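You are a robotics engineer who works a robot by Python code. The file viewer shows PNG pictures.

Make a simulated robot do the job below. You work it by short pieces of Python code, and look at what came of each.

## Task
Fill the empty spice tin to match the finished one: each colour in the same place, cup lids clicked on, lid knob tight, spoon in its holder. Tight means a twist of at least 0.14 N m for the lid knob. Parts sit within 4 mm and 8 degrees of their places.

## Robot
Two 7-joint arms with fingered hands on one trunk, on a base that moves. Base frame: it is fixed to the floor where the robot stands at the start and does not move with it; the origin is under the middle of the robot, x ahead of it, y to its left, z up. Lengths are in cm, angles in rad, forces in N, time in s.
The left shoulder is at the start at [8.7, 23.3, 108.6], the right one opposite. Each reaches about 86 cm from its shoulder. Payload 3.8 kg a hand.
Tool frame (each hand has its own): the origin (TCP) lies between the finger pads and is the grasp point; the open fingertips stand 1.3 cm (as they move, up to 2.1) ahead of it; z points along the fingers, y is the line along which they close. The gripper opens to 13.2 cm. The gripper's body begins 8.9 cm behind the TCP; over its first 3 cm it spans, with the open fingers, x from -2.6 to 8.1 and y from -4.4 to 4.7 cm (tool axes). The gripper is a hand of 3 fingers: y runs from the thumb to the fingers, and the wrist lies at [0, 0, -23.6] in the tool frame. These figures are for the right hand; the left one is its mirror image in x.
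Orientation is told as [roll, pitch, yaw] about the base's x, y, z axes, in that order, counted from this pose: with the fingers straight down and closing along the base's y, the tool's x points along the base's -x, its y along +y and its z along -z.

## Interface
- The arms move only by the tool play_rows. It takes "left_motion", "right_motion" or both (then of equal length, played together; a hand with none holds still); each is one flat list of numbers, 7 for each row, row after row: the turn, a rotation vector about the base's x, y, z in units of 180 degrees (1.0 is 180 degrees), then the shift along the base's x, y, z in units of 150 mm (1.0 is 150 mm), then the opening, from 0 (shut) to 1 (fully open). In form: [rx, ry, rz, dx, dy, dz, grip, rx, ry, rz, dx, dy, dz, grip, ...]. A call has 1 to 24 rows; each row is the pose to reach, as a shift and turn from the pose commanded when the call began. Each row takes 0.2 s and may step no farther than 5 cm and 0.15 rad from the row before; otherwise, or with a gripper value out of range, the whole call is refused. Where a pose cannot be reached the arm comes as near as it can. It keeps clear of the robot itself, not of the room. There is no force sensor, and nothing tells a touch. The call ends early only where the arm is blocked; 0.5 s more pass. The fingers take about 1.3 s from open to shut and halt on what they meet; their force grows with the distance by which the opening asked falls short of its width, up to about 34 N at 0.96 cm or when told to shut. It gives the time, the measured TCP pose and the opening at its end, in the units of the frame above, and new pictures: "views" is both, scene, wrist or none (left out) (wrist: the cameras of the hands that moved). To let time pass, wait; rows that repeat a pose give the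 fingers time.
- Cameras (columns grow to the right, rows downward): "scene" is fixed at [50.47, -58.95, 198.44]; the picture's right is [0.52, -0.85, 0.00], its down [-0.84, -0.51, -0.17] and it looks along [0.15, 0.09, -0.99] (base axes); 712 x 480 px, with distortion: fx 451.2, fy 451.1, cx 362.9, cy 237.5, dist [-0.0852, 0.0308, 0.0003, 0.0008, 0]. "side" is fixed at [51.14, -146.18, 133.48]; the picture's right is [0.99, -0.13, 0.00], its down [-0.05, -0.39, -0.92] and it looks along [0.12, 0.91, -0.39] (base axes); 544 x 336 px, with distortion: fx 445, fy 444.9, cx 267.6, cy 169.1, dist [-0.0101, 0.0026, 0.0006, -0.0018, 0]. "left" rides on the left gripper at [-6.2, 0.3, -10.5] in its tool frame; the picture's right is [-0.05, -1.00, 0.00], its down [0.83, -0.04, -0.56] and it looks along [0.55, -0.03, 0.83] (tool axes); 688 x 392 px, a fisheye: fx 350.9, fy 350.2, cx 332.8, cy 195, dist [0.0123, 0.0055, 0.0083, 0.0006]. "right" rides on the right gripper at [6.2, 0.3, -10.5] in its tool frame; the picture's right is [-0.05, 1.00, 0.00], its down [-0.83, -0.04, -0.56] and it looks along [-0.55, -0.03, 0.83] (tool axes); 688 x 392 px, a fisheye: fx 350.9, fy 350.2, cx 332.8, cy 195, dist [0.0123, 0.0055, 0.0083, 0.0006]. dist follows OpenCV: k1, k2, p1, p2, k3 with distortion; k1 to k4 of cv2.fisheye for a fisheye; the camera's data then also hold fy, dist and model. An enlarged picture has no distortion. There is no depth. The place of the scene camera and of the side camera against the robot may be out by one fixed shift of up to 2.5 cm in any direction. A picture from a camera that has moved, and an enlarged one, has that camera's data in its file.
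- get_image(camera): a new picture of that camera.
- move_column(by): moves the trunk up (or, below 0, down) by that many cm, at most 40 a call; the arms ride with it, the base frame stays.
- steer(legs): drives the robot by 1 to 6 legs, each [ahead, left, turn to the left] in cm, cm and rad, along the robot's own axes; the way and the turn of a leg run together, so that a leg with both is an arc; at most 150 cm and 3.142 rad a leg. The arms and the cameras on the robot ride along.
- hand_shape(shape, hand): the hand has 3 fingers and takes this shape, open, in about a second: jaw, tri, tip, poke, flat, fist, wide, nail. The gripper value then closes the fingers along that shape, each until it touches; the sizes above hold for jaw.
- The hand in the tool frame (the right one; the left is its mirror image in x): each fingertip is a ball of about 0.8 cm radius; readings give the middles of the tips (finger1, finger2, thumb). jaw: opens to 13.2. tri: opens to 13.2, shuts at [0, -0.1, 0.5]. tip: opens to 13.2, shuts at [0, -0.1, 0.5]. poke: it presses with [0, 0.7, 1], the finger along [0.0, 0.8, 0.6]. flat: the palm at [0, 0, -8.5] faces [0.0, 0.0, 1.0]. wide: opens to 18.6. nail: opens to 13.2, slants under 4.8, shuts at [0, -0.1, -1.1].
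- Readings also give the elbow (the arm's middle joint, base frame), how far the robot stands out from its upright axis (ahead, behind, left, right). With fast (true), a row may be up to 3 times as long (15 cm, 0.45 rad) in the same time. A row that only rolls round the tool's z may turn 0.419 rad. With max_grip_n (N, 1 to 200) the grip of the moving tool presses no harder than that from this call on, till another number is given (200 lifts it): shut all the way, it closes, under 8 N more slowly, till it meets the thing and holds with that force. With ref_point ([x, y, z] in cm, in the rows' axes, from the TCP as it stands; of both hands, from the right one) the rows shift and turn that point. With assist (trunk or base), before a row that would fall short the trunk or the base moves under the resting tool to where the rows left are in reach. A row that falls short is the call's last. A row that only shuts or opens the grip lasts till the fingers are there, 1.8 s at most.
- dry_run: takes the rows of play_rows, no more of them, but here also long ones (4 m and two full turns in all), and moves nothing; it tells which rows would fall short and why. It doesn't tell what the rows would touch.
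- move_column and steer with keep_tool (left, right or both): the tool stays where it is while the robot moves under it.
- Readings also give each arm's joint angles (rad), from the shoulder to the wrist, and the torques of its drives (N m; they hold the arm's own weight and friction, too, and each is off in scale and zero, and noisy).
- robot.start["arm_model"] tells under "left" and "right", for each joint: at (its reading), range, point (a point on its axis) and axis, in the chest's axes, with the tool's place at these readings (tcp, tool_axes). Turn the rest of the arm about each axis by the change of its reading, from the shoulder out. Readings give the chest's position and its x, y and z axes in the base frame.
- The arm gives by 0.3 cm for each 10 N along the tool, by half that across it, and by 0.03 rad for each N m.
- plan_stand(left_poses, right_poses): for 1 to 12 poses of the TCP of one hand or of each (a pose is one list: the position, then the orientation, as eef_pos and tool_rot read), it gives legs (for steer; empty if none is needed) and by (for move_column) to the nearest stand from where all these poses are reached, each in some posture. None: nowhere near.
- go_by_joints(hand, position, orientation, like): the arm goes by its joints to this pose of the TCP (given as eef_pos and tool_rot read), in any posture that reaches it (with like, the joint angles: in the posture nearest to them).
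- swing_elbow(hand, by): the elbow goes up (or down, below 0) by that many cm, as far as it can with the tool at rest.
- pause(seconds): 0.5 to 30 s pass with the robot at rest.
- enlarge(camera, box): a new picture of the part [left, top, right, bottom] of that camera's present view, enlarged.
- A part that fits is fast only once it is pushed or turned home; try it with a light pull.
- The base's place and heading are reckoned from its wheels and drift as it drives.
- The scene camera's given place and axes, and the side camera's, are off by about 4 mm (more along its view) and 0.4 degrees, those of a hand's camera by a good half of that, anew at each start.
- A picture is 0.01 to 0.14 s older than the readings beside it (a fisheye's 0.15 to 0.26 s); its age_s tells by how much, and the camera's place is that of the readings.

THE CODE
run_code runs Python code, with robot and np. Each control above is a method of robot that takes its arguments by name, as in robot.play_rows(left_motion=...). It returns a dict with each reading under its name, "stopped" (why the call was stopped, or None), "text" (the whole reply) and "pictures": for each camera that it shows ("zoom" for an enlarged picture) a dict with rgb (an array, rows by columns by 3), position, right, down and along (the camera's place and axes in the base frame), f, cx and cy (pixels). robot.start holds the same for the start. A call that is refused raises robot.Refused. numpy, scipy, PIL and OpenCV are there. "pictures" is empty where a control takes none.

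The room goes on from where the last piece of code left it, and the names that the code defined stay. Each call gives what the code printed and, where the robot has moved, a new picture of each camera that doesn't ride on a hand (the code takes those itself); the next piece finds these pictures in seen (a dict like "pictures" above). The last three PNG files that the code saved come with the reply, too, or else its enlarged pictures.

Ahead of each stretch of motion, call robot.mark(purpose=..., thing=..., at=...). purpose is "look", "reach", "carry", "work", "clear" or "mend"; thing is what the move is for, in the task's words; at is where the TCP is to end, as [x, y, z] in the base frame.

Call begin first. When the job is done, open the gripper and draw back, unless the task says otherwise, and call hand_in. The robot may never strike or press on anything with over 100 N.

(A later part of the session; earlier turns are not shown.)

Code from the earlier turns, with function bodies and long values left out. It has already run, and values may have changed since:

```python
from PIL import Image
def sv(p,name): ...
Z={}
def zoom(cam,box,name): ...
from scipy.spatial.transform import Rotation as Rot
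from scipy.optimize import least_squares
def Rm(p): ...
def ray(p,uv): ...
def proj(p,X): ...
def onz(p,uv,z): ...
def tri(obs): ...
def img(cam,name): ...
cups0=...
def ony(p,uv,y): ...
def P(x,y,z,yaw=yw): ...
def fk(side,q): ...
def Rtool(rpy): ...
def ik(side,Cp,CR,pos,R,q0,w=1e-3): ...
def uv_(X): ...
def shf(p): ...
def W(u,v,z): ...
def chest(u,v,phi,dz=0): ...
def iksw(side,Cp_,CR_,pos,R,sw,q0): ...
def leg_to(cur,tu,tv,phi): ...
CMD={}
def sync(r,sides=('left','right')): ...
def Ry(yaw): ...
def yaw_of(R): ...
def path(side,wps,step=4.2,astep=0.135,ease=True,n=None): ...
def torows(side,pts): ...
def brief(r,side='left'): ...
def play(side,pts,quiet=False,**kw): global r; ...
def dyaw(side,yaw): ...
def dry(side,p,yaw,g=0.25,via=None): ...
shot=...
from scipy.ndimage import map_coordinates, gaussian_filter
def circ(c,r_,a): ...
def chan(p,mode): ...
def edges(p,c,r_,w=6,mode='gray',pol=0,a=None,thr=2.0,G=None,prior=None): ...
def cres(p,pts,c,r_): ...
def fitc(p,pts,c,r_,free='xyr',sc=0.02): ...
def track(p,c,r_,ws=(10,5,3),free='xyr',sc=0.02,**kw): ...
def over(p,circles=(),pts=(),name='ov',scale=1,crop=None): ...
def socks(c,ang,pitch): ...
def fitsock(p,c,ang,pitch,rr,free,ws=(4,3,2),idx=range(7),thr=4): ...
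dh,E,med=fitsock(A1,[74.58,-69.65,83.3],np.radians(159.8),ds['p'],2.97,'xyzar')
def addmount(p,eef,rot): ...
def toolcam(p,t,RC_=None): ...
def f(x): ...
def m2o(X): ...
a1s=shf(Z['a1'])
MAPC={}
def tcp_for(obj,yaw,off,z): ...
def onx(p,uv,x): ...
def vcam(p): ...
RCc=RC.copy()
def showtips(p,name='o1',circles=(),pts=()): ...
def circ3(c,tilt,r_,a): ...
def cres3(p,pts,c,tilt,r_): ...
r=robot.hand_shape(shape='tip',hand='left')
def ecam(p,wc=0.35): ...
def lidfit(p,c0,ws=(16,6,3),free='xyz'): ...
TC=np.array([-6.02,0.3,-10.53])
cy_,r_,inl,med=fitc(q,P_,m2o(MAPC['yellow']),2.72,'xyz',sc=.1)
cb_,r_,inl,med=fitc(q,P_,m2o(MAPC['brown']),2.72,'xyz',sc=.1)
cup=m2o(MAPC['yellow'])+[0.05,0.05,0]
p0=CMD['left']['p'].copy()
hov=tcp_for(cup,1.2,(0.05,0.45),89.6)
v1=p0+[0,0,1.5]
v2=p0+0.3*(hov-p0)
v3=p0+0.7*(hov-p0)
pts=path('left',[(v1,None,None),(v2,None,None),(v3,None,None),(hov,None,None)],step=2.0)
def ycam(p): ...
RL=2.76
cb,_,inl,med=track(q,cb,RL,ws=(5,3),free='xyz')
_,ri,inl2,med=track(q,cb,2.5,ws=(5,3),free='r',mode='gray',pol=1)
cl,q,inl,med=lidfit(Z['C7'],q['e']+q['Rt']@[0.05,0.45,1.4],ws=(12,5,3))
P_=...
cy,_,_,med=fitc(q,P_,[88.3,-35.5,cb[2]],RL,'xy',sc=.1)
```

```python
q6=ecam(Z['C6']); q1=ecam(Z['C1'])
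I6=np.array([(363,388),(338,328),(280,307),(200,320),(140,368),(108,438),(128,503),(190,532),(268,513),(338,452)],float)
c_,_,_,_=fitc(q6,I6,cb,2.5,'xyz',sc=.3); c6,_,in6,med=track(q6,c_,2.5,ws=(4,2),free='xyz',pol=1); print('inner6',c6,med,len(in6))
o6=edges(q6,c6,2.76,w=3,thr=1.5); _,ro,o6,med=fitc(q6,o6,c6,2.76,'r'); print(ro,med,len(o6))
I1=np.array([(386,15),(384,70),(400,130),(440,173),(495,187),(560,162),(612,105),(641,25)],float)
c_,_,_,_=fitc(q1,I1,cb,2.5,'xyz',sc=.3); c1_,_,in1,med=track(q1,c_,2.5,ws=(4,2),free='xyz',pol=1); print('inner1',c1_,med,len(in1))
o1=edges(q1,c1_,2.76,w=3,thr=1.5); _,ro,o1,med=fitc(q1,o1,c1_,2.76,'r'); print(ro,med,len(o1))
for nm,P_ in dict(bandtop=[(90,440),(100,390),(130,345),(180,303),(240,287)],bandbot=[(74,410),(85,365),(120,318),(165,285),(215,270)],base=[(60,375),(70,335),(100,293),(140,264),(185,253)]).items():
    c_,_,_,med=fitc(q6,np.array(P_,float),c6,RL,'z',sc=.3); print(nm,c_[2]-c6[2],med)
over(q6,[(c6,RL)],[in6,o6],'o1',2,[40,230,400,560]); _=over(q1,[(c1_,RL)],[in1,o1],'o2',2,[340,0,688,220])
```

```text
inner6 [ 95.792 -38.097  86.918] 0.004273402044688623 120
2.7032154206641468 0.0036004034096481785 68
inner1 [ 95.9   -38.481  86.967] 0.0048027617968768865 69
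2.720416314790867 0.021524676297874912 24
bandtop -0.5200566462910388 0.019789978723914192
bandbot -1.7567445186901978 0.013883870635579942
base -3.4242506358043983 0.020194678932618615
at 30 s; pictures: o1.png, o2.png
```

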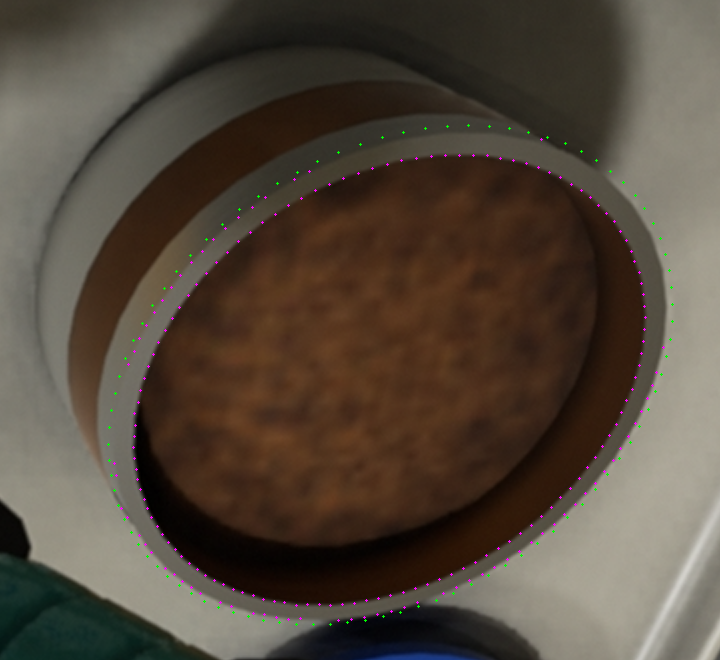

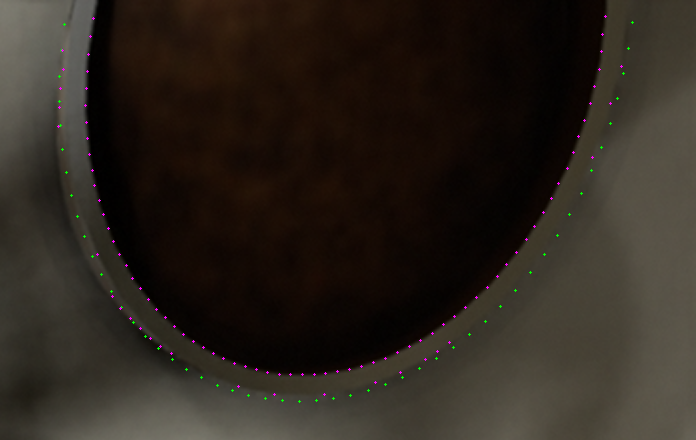

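```python
RL=2.765; RI=2.557
q=ecam(Z['C7'])
PO=np.array([(20,310),(45,250),(82,197),(130,150),(200,118),(270,105),(330,103),(400,115),(470,145),(530,190),(360,661),(385,658),(405,653)],float)
PI=np.array([(110,205),(160,165),(220,140),(280,129),(340,129),(400,141),(360,648),(385,644)],float)
PB=np.array([(100,155),(140,122),(200,96),(270,84),(340,85),(400,96),(470,125)],float)
for free in ('xyz','xy'):
    def f(x):
        c_=np.r_[x,86.55][:3]; return np.r_[cres(q,PO,c_,RL),cres(q,PI,c_,RI),cres(q,PB,c_-[0,0,.52],RL)]
    s=least_squares(f,cy[:len(free)],loss='soft_l1',f_scale=.03); print(s.x,np.round(s.fun,2)); cy=np.r_[s.x,86.55][:3]
    print('diff tool',q['Rt'].T@(cy-cl))
_=over(q,[(cy,RL),(cy,RI),(cy-[0,0,.52],RL),(cy-[0,0,1.8],RL),(cy-[0,0,3.6],RL)],[],'o2')
# side view check: lateral offset of lid and cup
j=shf(Z['j1']); dl=ray(j,[(271.5,87),(262.5,150)]); 
for d,z in zip(dl,(88.2,86.4)): print(j['position']+d*(-31.6-j['position'][1])/d[1])
```

```text
[ 88.062 -35.373  86.592] [-0.01 -0.02 -0.01  0.02 -0.   -0.03 -0.02 -0.01 -0.01 -0.   -0.03 -0.01 -0.01 -0.01 -0.   -0.01 -0.02 -0.01 -0.01  0.03  0.03  0.08  0.09  0.06
  0.02  0.01  0.01  0.03]
diff tool [0.027 0.155 1.773]
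[ 88.056 -35.384] [-0.01 -0.02 -0.01  0.02 -0.   -0.02 -0.02 -0.01 -0.01 -0.   -0.01  0.   -0.   -0.01  0.   -0.01 -0.02 -0.01 -0.    0.04  0.05  0.08  0.09  0.06
  0.02  0.01  0.02  0.03]
diff tool [0.04  0.156 1.815]
[ 88.142 -31.6    87.898]
[ 88.005 -31.6    85.952]
at 30 s; pictures: o2.png
```

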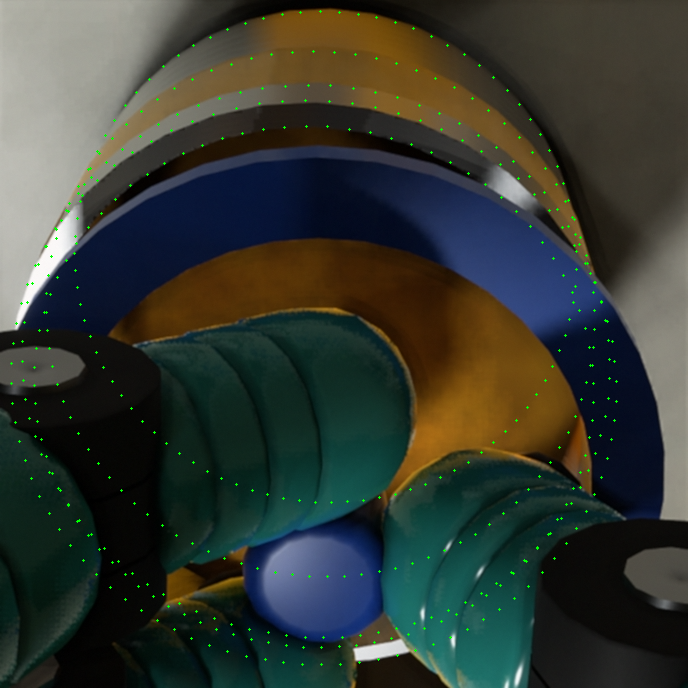

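```python
p0=CMD['left']['p'].copy(); dxy=(cy-cl)*[1,1,0]+[-0.05,0.03,0]
tgt=p0+dxy+[0,0,-1.25]
robot.mark(purpose='carry',thing='cup lid',at=tgt.tolist())
play('left',[np.r_[p0+dxy*a_+[0,0,-1.25*b_],0,0,0,0] for a_,b_ in((.7,.3),(1,.65),(1,.9),(1,1))])
p=shot('C8',[255,55,395,195]); cl2,q,inl,med=lidfit(p,cl+dxy+[0,0,-1.2],ws=(12,5,3)); print('lid',cl2,med,len(inl),'tool',q['Rt'].T@(cl2-q['e']),'vs cup',cl2-cy)
_=zoom('side',[328,140,358,174],'j1')
```

```text
t 31.6 stopped None pos [ 88.45 -35.46  88.25] err [-0.01   0.044 -0.1  ] rot [0.001, -0.003, 1.204] w 0.05
  tips [[-1.23, 0.48, 0.44], [1.12, 0.86, 0.53], [-0.02, -0.9, 0.44]] 
  q [1.749, 2.307, -1.628, 1.717, -1.225, 1.312, 0.724] tau [0.09, 2.24, 8.46, -0.26, -0.15, 0.11, 0.04] elbow uvz [ 72.489  12.219 118.66 ] chest [21.07, -24.96, 107.24]
lid [ 88.029 -35.37   87.071] 0.010546152883179394 46 tool [0.018 0.449 1.24 ] vs cup [-0.027  0.015  0.521]
j1 (333, 544, 3) {'position': array([  51.19, -146.17,  133.48]), 'right': array([ 0.991, -0.134,  0.   ]), 'down': array([-0.052, -0.388, -0.92 ]), 'along': array([ 0.123,  0.912, -0.392]), 'f': 4354.9, 'cx': -466.8, 'cy': 285.0, 'age_s': 0.109}
at 32 s; pictures: scene, side, C8.png, j1.png
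```

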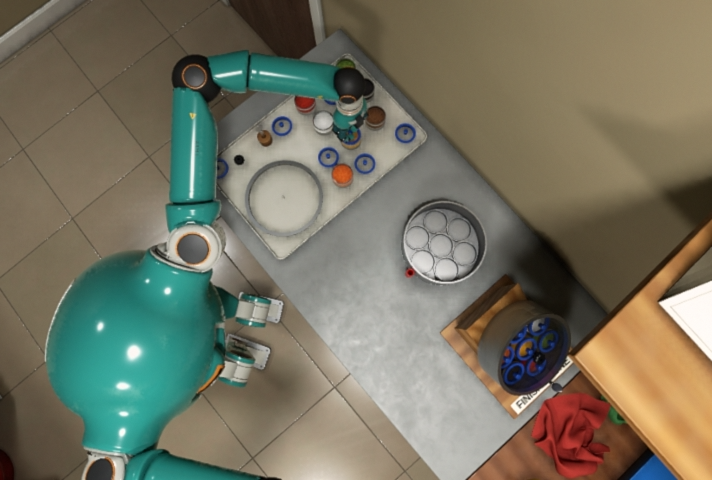

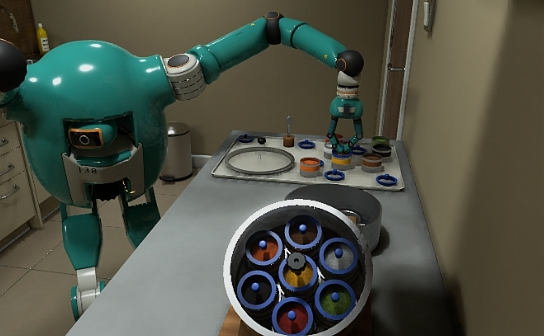

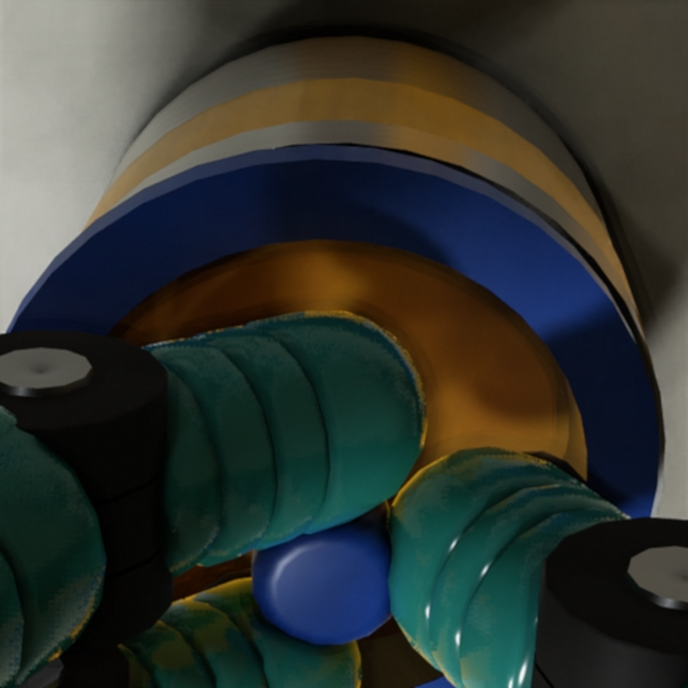

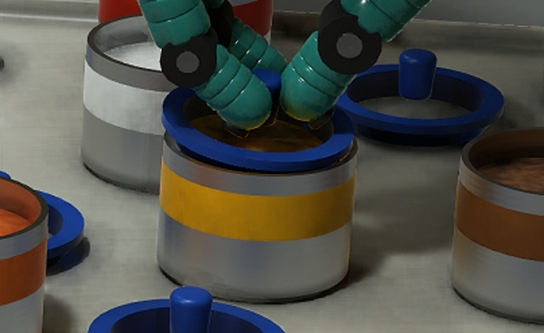

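```python
def jac(side,q,CRm):
    p,R,pts=fk(side,q); J=np.zeros((6,7))
    for i in range(7):
        q2=np.array(q,float);q2[i]+=1e-5; p2,R2,_=fk(side,q2); J[:3,i]=CRm@(p2-p)/1e-5/100; J[3:,i]=CRm@Rot.from_matrix(R2@R.T).as_rotvec()/1e-5
    return J
def force(r1,r0,side='left'):
    J=jac(side,r1[side+'_joint angles'],np.array(r1['chest axes']).T)
    dt=np.array(r1[side+'_joint torques'])-np.array(r0[side+'_joint torques']); w=1/np.array([.6,.6,.5,.5,.1,.1,.05])
    return -np.linalg.lstsq(J[:3].T*w[:,None],dt*w,rcond=None)[0]
r0=r
p0=CMD['left']['p'].copy(); tgt=p0+[0,0,-0.85]
robot.mark(purpose='work',thing='cup lid',at=tgt.tolist())
play('left',[np.r_[p0+[0,0,-d],0,0,0,0] for d in (.3,.6,.85)]); print('F',force(r,r0))
p=shot('C9',[255,55,395,195]); cl3,q,inl,med=lidfit(p,cl2+[0,0,-.2],ws=(12,5,3)); print('lid',cl3,med,len(inl),'tool',q['Rt'].T@(cl3-q['e']),'vs cup',cl3-cy)
_=zoom('side',[328,140,358,174],'j1')
```

```text
t 32.5 stopped None pos [ 88.41 -35.51  88.15] err [-0.05  -0.006  0.65 ] rot [-0.007, 0.003, 1.202] w 0.09
  tips [[-1.23, 0.48, 0.44], [1.12, 0.86, 0.53], [0.05, -0.88, 0.42]] 
  q [1.744, 2.311, -1.637, 1.726, -1.227, 1.288, 0.724] tau [-2.09, 1.25, 4.43, 1.6, 0.11, 0.43, 0.03] elbow uvz [ 72.388  12.27  118.79 ] chest [21.14, -24.95, 107.45]
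F [ 1.522 -0.819 11.438]
lid [ 88.019 -35.364  86.808] 0.0022978369138726418 52 tool [0.03  0.454 1.3  ] vs cup [-0.037  0.02   0.258]
j1 (333, 544, 3) {'position': array([  51.19, -146.17,  133.48]), 'right': array([ 0.991, -0.134,  0.   ]), 'down': array([-0.052, -0.388, -0.92 ]), 'along': array([ 0.123,  0.912, -0.392]), 'f': 4354.9, 'cx': -466.8, 'cy': 285.0, 'age_s': 0.091}
at 32 s; pictures: scene, side, C9.png, j1.png
```

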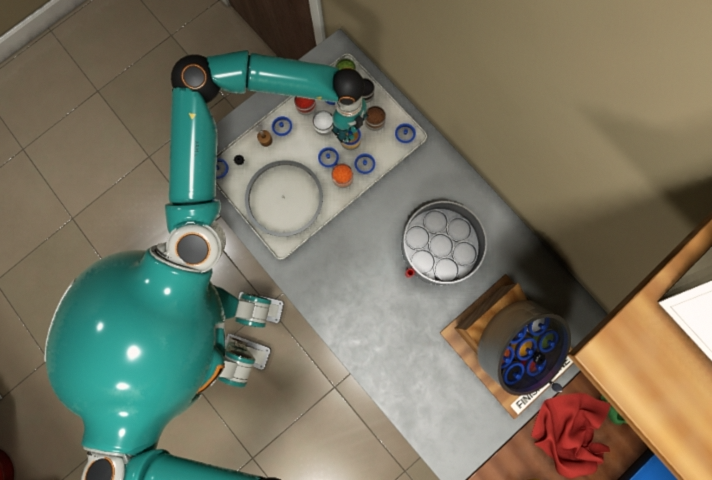

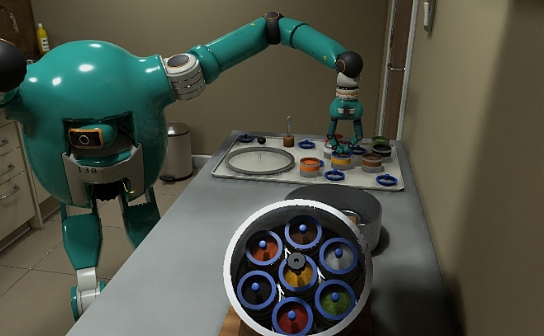

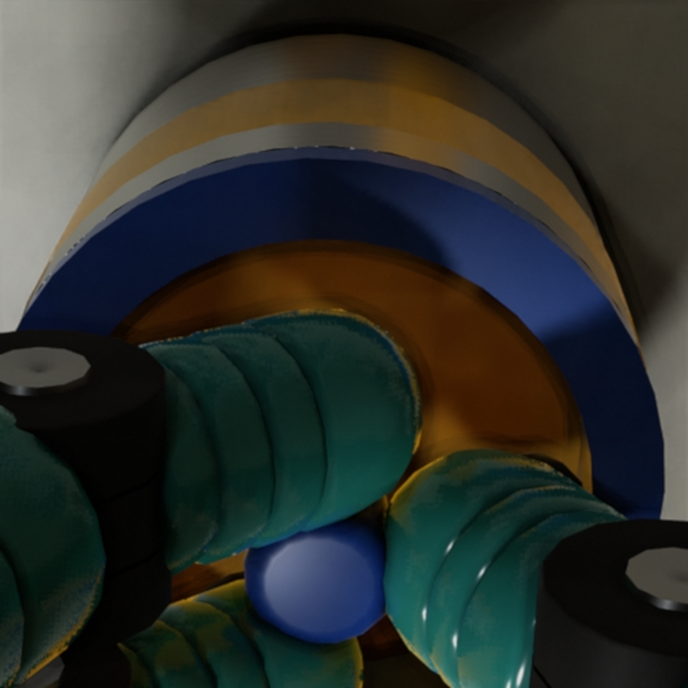

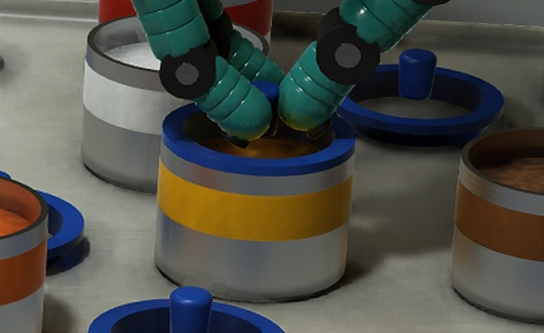

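```python
p0=CMD['left']['p'].copy()
robot.mark(purpose='work',thing='cup lid',at=(p0+[0,0,1.9]).tolist())
play('left',[np.r_[p0+[0,0,d],0,0,0,0] for d in (-.45,-.45,0.1,0.7,1.3,1.9)]); print('F',force(r,r0))
p=shot('C10',[230,35,430,235]); cl4,q,inl,med=lidfit(p,cl3+[0,0,1.2],ws=(12,5,3)); print('lid',cl4,med,len(inl),'tool',q['Rt'].T@(cl4-q['e']),'vs cup',cl4-cy)
_=zoom('side',[325,135,361,176],'j1')
```

```text
t 34.0 stopped None pos [ 88.5  -35.25  89.49] err [0.04  0.254 0.09 ] rot [0.0, -0.003, 1.201] w 0.0
  tips [[-1.23, 0.48, 0.44], [1.12, 0.86, 0.53], [0.05, -0.88, 0.42]] 
  q [1.772, 2.321, -1.611, 1.717, -1.229, 1.351, 0.724] tau [1.08, 1.94, 9.3, -0.8, -0.13, 0.07, 0.04] elbow uvz [ 72.231  12.428 118.72 ] chest [21.08, -24.99, 107.26]
F [-0.011  0.334 -2.64 ]
lid [ 87.992 -35.187  87.994] 0.0062229080615461285 69 tool [0.059 0.464 1.442] vs cup [-0.064  0.197  1.444]
j1 (333, 544, 3) {'position': array([  51.19, -146.17,  133.48]), 'right': array([ 0.991, -0.134,  0.   ]), 'down': array([-0.052, -0.388, -0.92 ]), 'along': array([ 0.123,  0.912, -0.392]), 'f': 3602.9, 'cx': -339.5, 'cy': 276.5, 'age_s': 0.107}
at 34 s; pictures: scene, side, C10.png, j1.png
```

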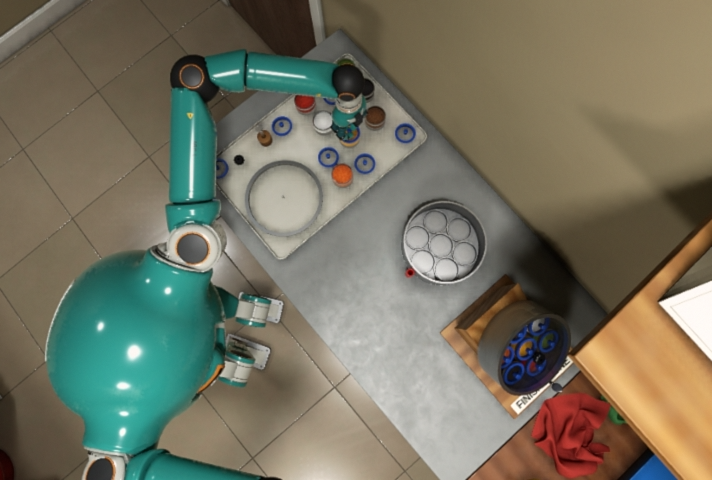

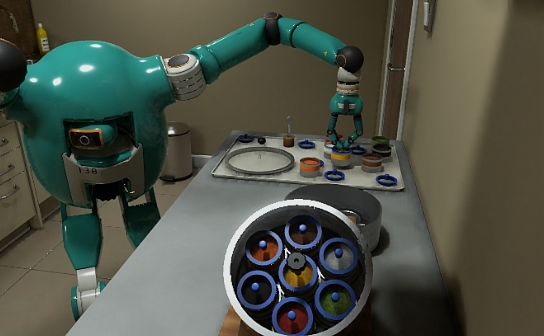

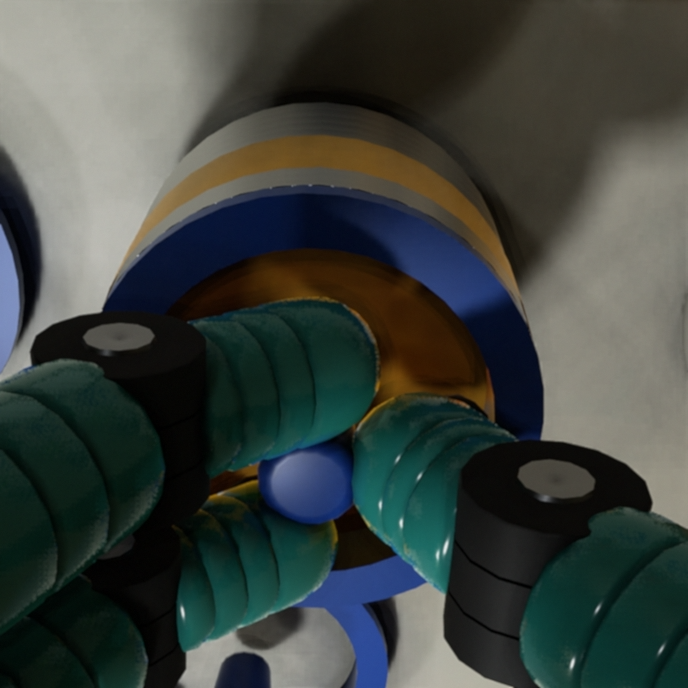

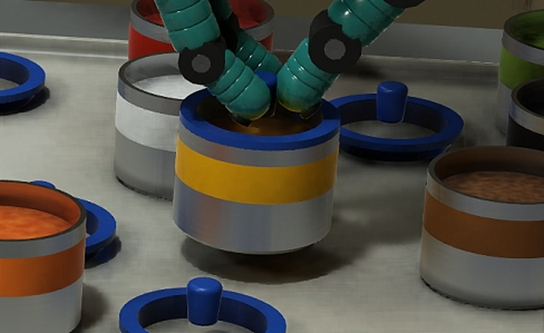

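```python
def heldfit(p,t0,ws=(10,4,2)):
    """lid pose in the tool frame (flipped so that z is up), by its outer edge"""
    q=dict(p); Rt=Ry(0); q['position']=Rt@TC; q['right'],q['down'],q['along']=RCc@Rt.T
    c,rr,inl,med=track(q,Rt@np.array(t0,float),RL,ws=ws,mode='blue',pol=-1,free='xyz'); return Rt.T@c,med,len(inl)
p=shot('C11',[255,55,395,195])
for nm in('C7','C8','C9','C10','C11'): print(nm,heldfit(Z[nm],[.04,.45,1.35]))
A_=np.asarray(Z['C9']['rgb'],float);B_=np.asarray(p['rgb'],float)
Image.fromarray(np.uint8(np.clip(np.dstack([A_.mean(2),B_.mean(2),B_.mean(2)])*2,0,255))).save('o1.png')
```

```text
C7 (array([0.029, 0.456, 1.3  ]), 0.0038414985831296544, 56)
C8 (array([0.023, 0.448, 1.264]), 0.007152574895339381, 34)
C9 (array([0.04 , 0.449, 1.336]), 0.0032219039228995605, 52)
C10 (array([0.047, 0.473, 1.411]), 0.005921452328507826, 61)
C11 (array([0.023, 0.477, 1.312]), 0.005362549846842146, 56)
at 34 s; pictures: C11.png, o1.png
```

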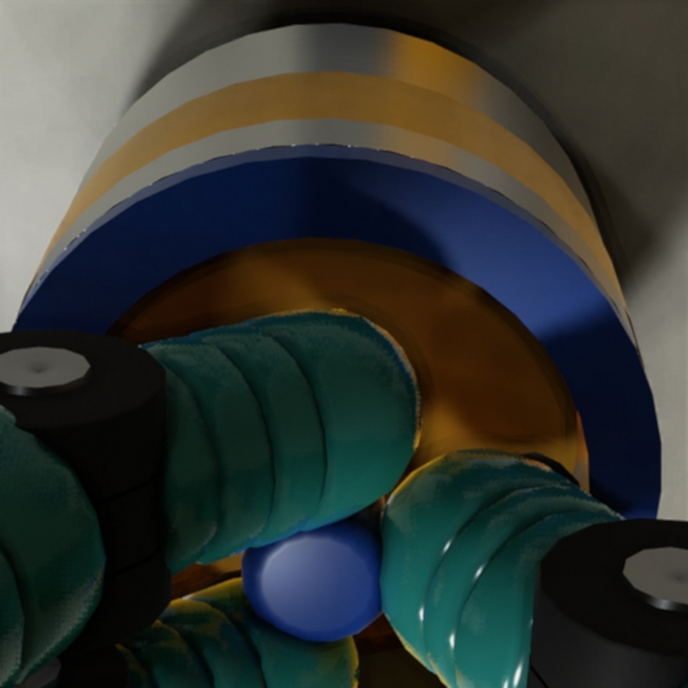

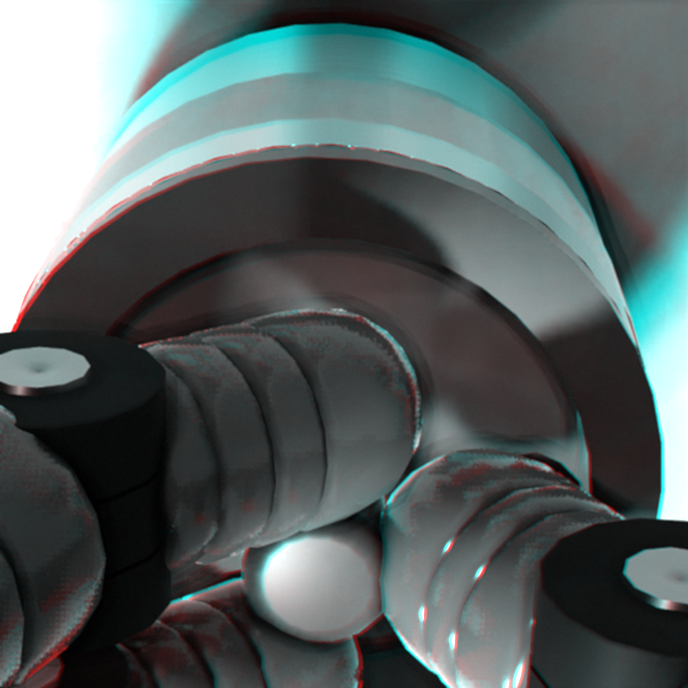

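```python
TIN=dict(c=np.array([dh['x'],dh['y'],83.5]),a=dh['a'],p=6.36)
order=['yellow','red','green','white','brown','orange','black']
def sock(k): return socks(TIN['c'],TIN['a'],TIN['p'])[order.index(k)]
def carry_path(hov,yaw,zc=96.6,step=3.6):
    p0=CMD['left']['p'].copy(); D=(hov-p0)*[1,1,0]; Ln=np.linalg.norm(D); rv=dyaw('left',yaw)
    def at(s,z): x=p0+D*s; x[2]=z; return x
    w=[(at(0.01,p0[2]+2.6),rv*0.03,None),(at(0.25,zc-1.6),rv*0.3,None),(at(0.55,zc),rv*0.7,None),(at(1-2.0/Ln,zc-0.2),rv,None),(at(1,zc-3.2),rv,None),(hov,rv,None)]
    return path('left',w,step=step)
hov=tcp_for(sock('yellow'),1.2,(0.03,0.47),90.0)
robot.mark(purpose='carry',thing='yellow cup',at=[hov[0],hov[1],88.0])
pts=carry_path(hov,1.2); print(len(pts)); print(np.array(pts)[:,:3])
play('left',pts)
p=shot('D0'); p=shot('D1',[210,0,450,240])
```

```text
14
[[ 88.382 -35.702  91.452]
 [ 87.471 -38.027  93.534]
 [ 86.254 -41.132  94.383]
 [ 85.021 -44.278  95.046]
 [ 83.791 -47.419  95.738]
 [ 82.552 -50.581  96.307]
 [ 81.3   -53.774  96.592]
 [ 80.044 -56.98   96.596]
 [ 78.787 -60.187  96.576]
 [ 77.531 -63.393  96.536]
 [ 76.275 -66.598  96.457]
 [ 75.233 -69.256  95.059]
 [ 75.033 -69.769  91.722]
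 [ 75.033 -69.769  90.   ]]
t 37.3 stopped None pos [ 74.9  -69.75  90.19] err [-0.133  0.019  0.19 ] rot [0.001, -0.004, 1.2] w 0.0
  tips [[-1.23, 0.48, 0.44], [1.12, 0.86, 0.53], [0.05, -0.88, 0.42]] 
  q [1.862, 1.354, -1.276, 1.189, -1.442, 1.618, 1.243] tau [15.15, 4.23, 9.1, 0.66, -0.08, -0.14, 0.12] elbow uvz [ 81.738 -14.983 112.06 ] chest [21.12, -25.05, 107.3]
at 37 s; pictures: scene, side, D0.png, D1.png
```

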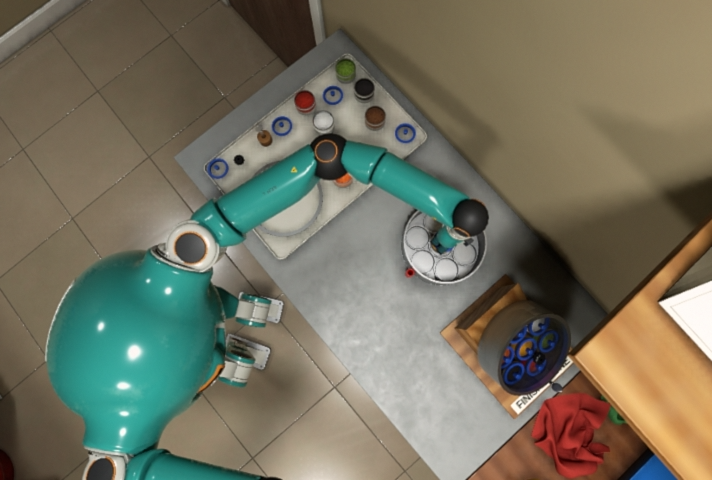

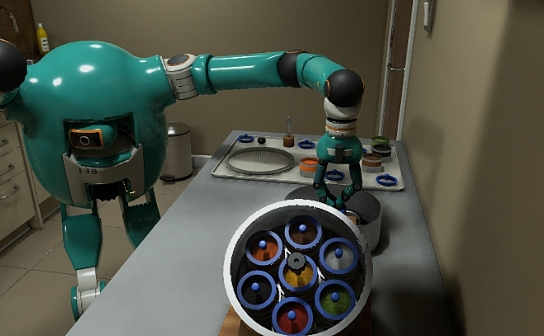

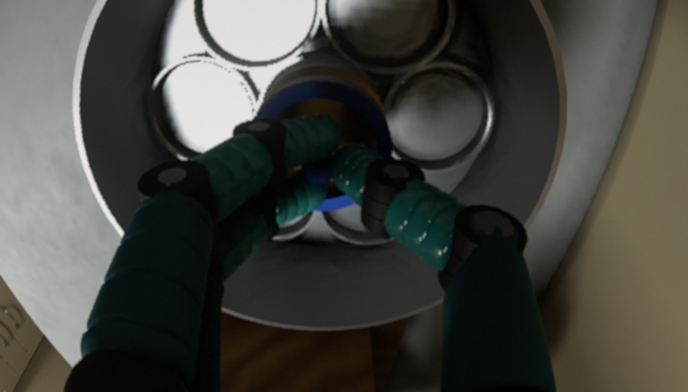

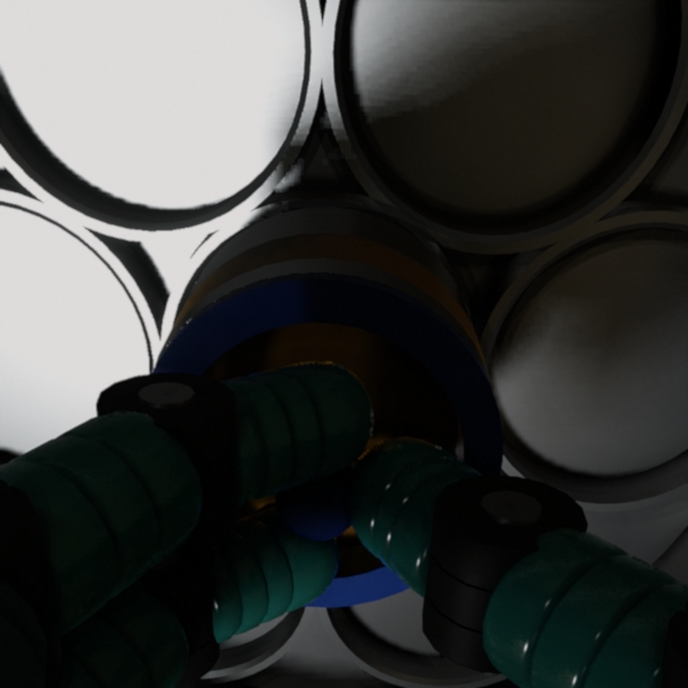

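```python
def gam(p,g=0.5):
    q=dict(p); q['rgb']=np.uint8(255*(np.asarray(p['rgb'],float)/255)**g); return q
def fitsock2(q,free='xya',ws=(7,4,2),idx=range(7),thr=2.5,rr=2.995,mask=None,d0=None):
    G=chan(q,'log'); d=d0 or dict(x=TIN['c'][0],y=TIN['c'][1],z=TIN['c'][2],a=TIN['a'],p=TIN['p'],r=rr); d=dict(d)
    for it,w in enumerate(ws):
        cs=socks([d['x'],d['y'],d['z']],d['a'],d['p']); E={i:edges(q,cs[i],d['r'],w=w,pol=1,G=G,thr=thr) for i in idx}
        if mask is not None: E={i:e[mask(e)] for i,e in E.items()}
        E={i:e for i,e in E.items() if len(e)>3}
        def f(x):
            dd=dict(d); dd.update(zip(free,x)); cs=socks([dd['x'],dd['y'],dd['z']],dd['a'],dd['p'])
            return np.concatenate([cres(q,e,cs[i],dd['r']) for i,e in E.items()])
        s=least_squares(f,[d[k] for k in free],loss='cauchy',f_scale=0.04 if it==0 else 0.015); d.update(zip(free,s.x))
    return d,E,np.median(np.abs(s.fun))
def heldcup(p,t0=(0.03,0.47,1.32),ws=(8,4,2)):
    """lid centre and cup foot (tool frame), from the lid's outer edge and the near side's band and foot edges"""
    t,med,n=heldfit(p,t0,ws)
    q=dict(p); Rt=Ry(0); q['position']=Rt@TC; q['right'],q['down'],q['along']=RCc@Rt.T; c=Rt@t
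    return t,q,c
q=ecam(Z['D1'])
d,E,med=fitsock2(q,'xyza',idx=range(1,7)); print(d,np.degrees(d['a']),med,{i:len(e) for i,e in E.items()})
t,qh,ch=heldcup(Z['D1']); print('lid tool',t); lidw=q['e']+q['Rt']@t; print('lid world',lidw,'sock-lid',np.array([d['x'],d['y'],d['z']])-lidw)
_=over(gam(q),[(c_,d['r']) for c_ in socks([d['x'],d['y'],d['z']],d['a'],d['p'])]+[(lidw,RL),(lidw-[0,0,3.88],RL),(lidw-[0,0,2.07],RL)],E.values(),'o1',1.5)
```

```text
{'x': np.float64(74.46032958066844), 'y': np.float64(-69.76455681332128), 'z': np.float64(83.31132649570282), 'a': np.float64(2.8026309769960953), 'p': 6.36, 'r': 2.995} 160.57892651450277 0.018514748479245835 {1: 5, 2: 16, 3: 25, 4: 15, 5: 12, 6: 9}
lid tool [0.018 0.478 1.387]
lid world [ 74.418 -69.61   88.759] sock-lid [ 0.042 -0.155 -5.448]
at 37 s; pictures: o1.png
```

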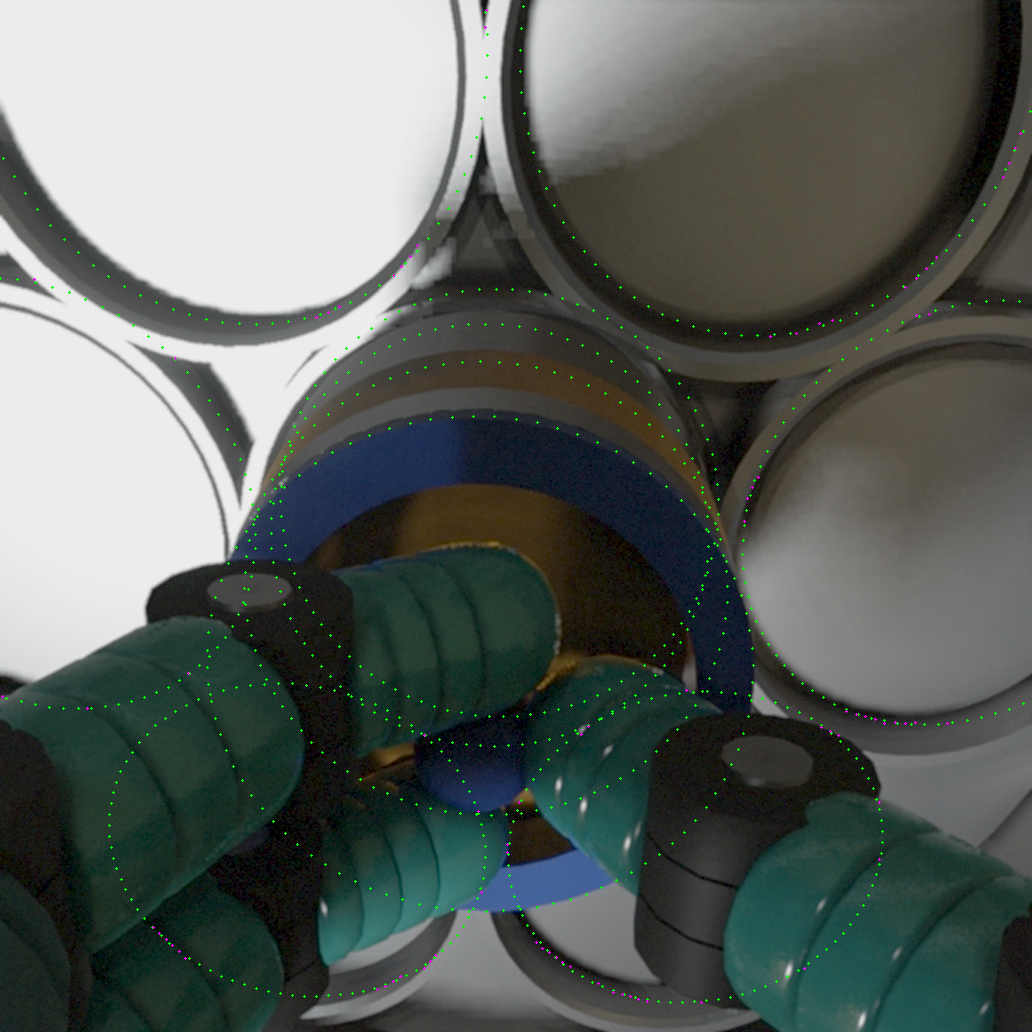

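```python
def coarse_sock(q,idx=range(7),rr=2.995,rng=0.8,zs=(0,)):
    G=chan(q,'log'); a=np.linspace(0,2*np.pi,72,endpoint=False); best=None; H,Wd=G.shape
    for dz in zs:
      for dx in np.arange(-rng,rng+.01,0.06):
        for dy in np.arange(-rng,rng+.01,0.06):
            cs=socks(TIN['c']+[dx,dy,dz],TIN['a'],TIN['p'])
            Pi=proj(q,np.vstack([circ(cs[i],rr-.06,a) for i in idx])); Po=proj(q,np.vstack([circ(cs[i],rr+.06,a) for i in idx]))
            g=map_coordinates(G,Po.T[::-1],order=1,cval=np.nan)-map_coordinates(G,Pi.T[::-1],order=1,cval=np.nan)
            sc=np.nansum(np.clip(g,-25,25))
            if best is None or sc>best[0]: best=(sc,dx,dy,dz)
    return dict(x=TIN['c'][0]+best[1],y=TIN['c'][1]+best[2],z=TIN['c'][2]+best[3],a=TIN['a'],p=TIN['p'],r=rr)
d0=coarse_sock(q,range(1,7)); print(d0)
d,E,med=fitsock2(q,'xyza',idx=range(1,7),d0=d0); print(d,np.degrees(d['a']),med,{i:len(e) for i,e in E.items()})
print('lid world',lidw,'sock-lid',np.array([d['x'],d['y'],d['z']])-lidw)
over(gam(q),[(c_,d['r']) for c_ in socks([d['x'],d['y'],d['z']],d['a'],d['p'])],E.values(),'o1',1.5)
qa=ecam(Z['A1']); d_,E_,med=fitsock2(qa,'xyza'); print('A1',d_,med)
qa=ecam(Z['D0']); d_,E_,med=fitsock2(qa,'xyza',d0=d,ws=(2,2),idx=range(1,7)); print('D0',d_,med)
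c_,_,inl,med=track(qa,[d['x'],d['y'],89.4],10.12,ws=(4,2),free='xyz'); print('rim D0',c_,med,len(inl)); _=over(gam(qa),[(c_,10.12)],[inl],'o2',1.5)
```

```text
{'x': np.float64(74.08362124013539), 'y': np.float64(-69.8862568470757), 'z': np.float64(83.5), 'a': np.float64(2.796474850298043), 'p': 6.36, 'r': 2.995}
{'x': np.float64(74.10841031778105), 'y': np.float64(-69.87840105994735), 'z': np.float64(83.70479644533395), 'a': np.float64(2.7883396277881385), 'p': 6.36, 'r': 2.995} 159.7600925213392 0.008089733444347491 {1: 31, 2: 25, 3: 35, 4: 42, 5: 49, 6: 51}
lid world [ 74.418 -69.61   88.759] sock-lid [-0.31  -0.269 -5.054]
A1 {'x': np.float64(74.49588971931996), 'y': np.float64(-69.61840636374835), 'z': np.float64(83.5659627755649), 'a': np.float64(2.7956649335522092), 'p': 6.36, 'r': 2.995} 0.013809427478205016
D0 {'x': np.float64(74.09476183217316), 'y': np.float64(-69.85856632440121), 'z': np.float64(83.5518261725215), 'a': np.float64(2.788615465320036), 'p': 6.36, 'r': 2.995} 0.02104831685633579
rim D0 [ 74.109 -69.862  89.459] 0.009138161840356318 65
at 37 s; pictures: o1.png, o2.png
```

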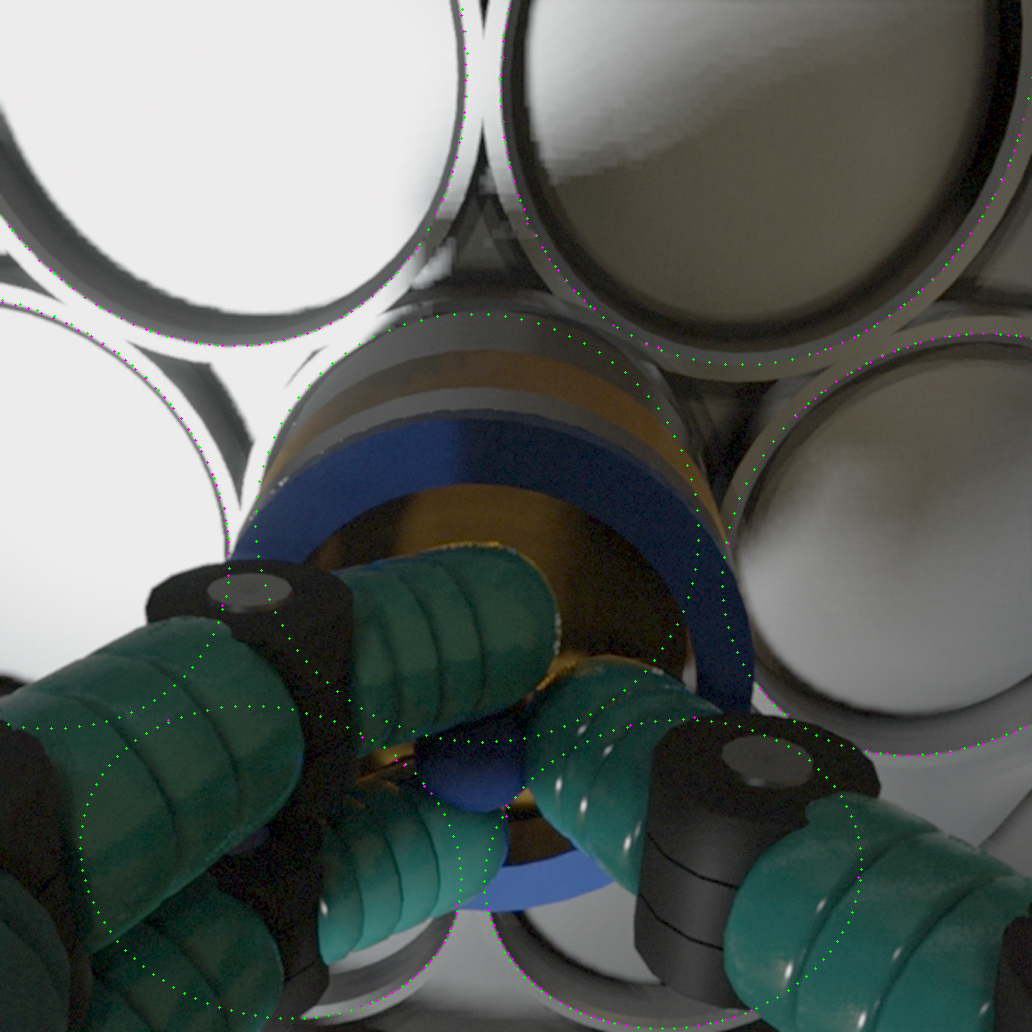

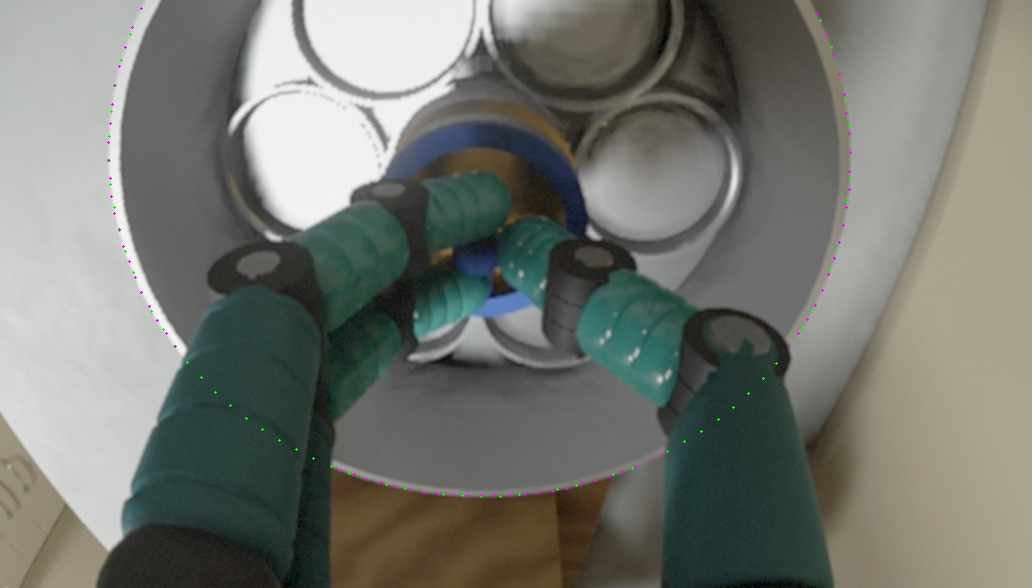

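```python
p=shf(zoom('scene',[395,190,495,295],'j1')); c_,_,inl,med=track(p,[75.95,-66.26,89.3],10.12,ws=(4,2),free='xy'); print('tin in scene',c_,len(inl),med)
def sockview(name,box=(210,0,450,240),idx=range(1,7),d0=None):
    p=shot(name,box); q=ecam(p); d0=d0 or coarse_sock(q,idx)
    d,E,med=fitsock2(q,'xyza',idx=idx,d0=d0); S_=np.array([d['x'],d['y'],d['z']])
    print(name,S_,np.degrees(d['a']),round(med,3),'tool',q['Rt'].T@(S_-q['e']),'e',q['e']); return d,q,E
d,q,E=sockview('D2',d0=d)
r=robot.pause(seconds=0.5); brief(r)
d,q,E=sockview('D3',d0=d)
```

```text
j1 (481, 712, 3) {'position': array([ 50.51, -58.94, 198.44]), 'right': array([ 0.521, -0.854,  0.   ]), 'down': array([-0.841, -0.513, -0.171]), 'along': array([ 0.146,  0.089, -0.985]), 'f': 2049.7, 'cx': -19.3, 'cy': 217.5, 'age_s': 0.048}
tin in scene [ 75.95  -66.261  89.3  ] 83 0.0081284469527656
D2 [ 74.109 -69.881  83.7  ] 159.76766933210155 0.008 tool [0.404 0.668 6.445] e [ 74.869 -69.771  90.146]
t 37.8 stopped None pos [ 74.91 -69.73  90.2 ] err [-0.123  0.039  0.2  ] rot [0.001, -0.003, 1.2] w 0.0
  tips [[-1.23, 0.48, 0.44], [1.12, 0.86, 0.53], [0.05, -0.88, 0.42]] 
  q [1.862, 1.356, -1.276, 1.189, -1.442, 1.618, 1.243] tau [15.77, 4.46, 8.84, 0.16, -0.12, -0.02, 0.1] elbow uvz [ 81.697 -15.239 112.3  ] chest [21.13, -25.05, 107.3]
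D3 [ 74.135 -69.818  83.784] 159.78039139859308 0.008 tool [0.347 0.667 6.37 ] e [ 74.877 -69.755  90.155]
at 38 s; pictures: scene, side, j1.png, D2.png, D3.png
```

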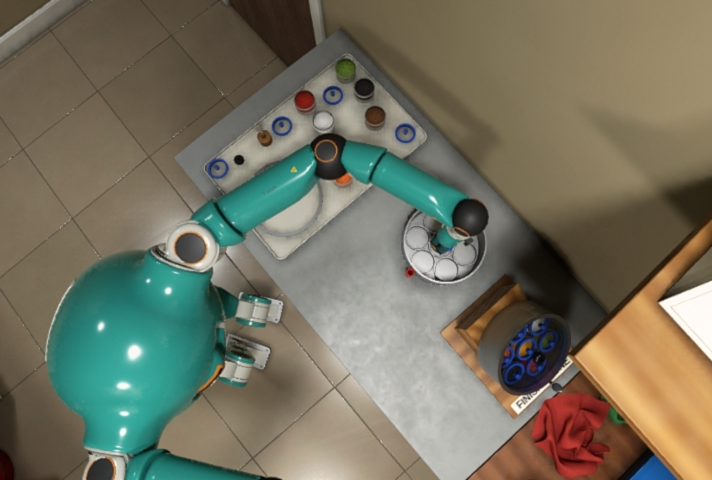

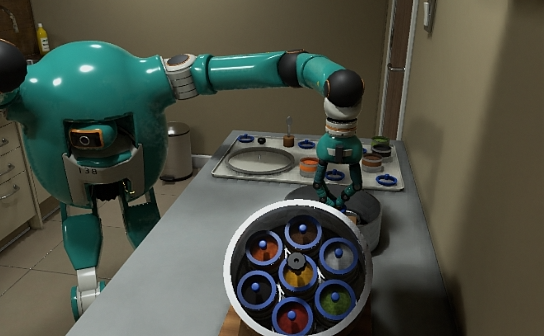

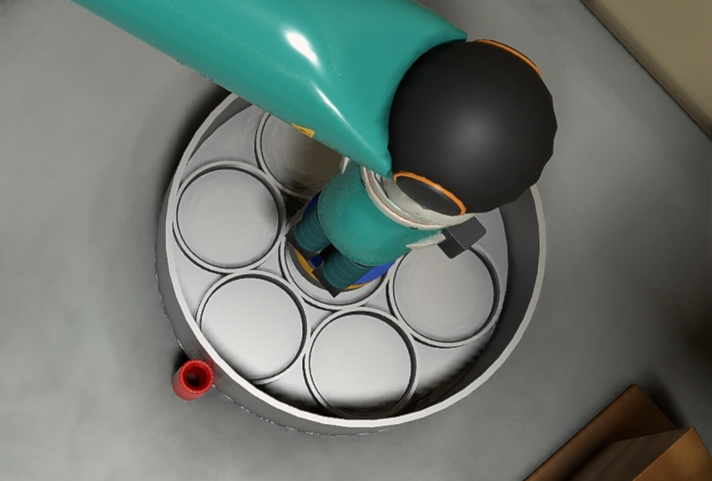

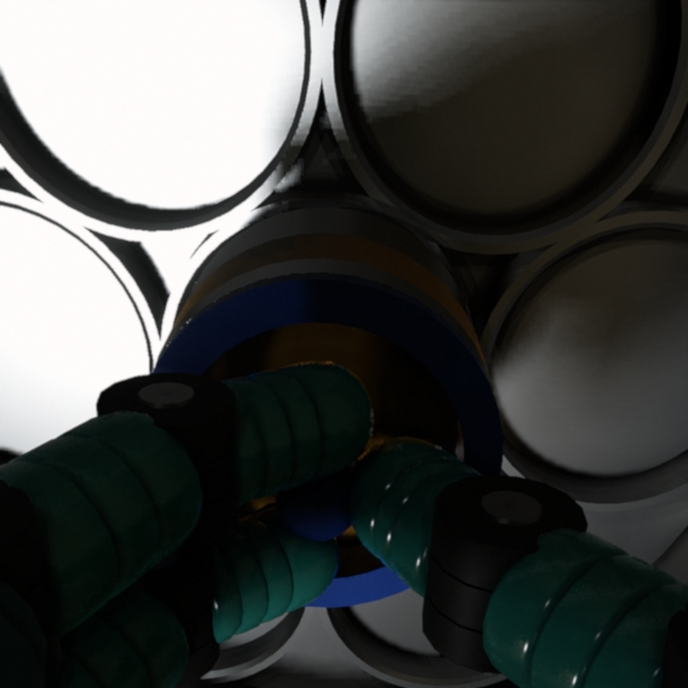

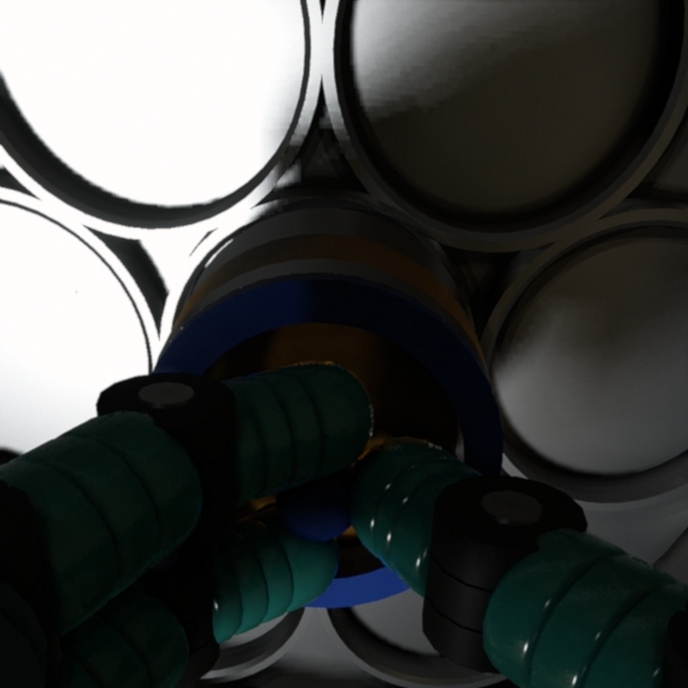

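```python
TIN['c']=np.array([d['x'],d['y'],83.7]); TIN['a']=d['a']
r0=r; p0=CMD['left']['p'].copy(); dxy=Ry(1.2)@np.array([0.39,0.18,0]); dz=88.1-p0[2]
robot.mark(purpose='carry',thing='yellow cup',at=(p0+dxy+[0,0,dz]).tolist())
play('left',[np.r_[p0+dxy*a_+[0,0,dz*b_],0,0,0,0] for a_,b_ in((.7,.08),(1,.25),(1,.5),(1,.8),(1,1))]); print('F',force(r,r0))
d,q,E=sockview('D4',d0=d); t,_,_=heldcup(Z['D4']); print('lid tool',t,'lid-sock',q['e']+q['Rt']@t-[d['x'],d['y'],d['z']])
_=over(gam(q),[],[],'o1')
```

```text
t 39.0 stopped None pos [ 74.59 -69.91  88.26] err [-0.133  0.157  0.16 ] rot [0.0, -0.004, 1.203] w 0.0
  tips [[-1.23, 0.48, 0.44], [1.12, 0.86, 0.53], [0.05, -0.88, 0.42]] 
  q [1.833, 1.342, -1.279, 1.192, -1.449, 1.581, 1.25] tau [13.24, 2.75, 8.28, 1.11, 0.1, -0.39, 0.14] elbow uvz [ 81.99  -15.394 111.31 ] chest [21.24, -24.95, 107.19]
F [1.087 1.521 5.334]
D4 [ 74.084 -69.687  83.779] 159.71828963063982 0.008 tool [-0.021  0.55   4.494] e [ 74.589 -69.917  88.272]
lid tool [0.025 0.492 1.394] lid-sock [ 0.038 -0.072  3.099]
at 39 s; pictures: scene, side, D4.png, o1.png
```

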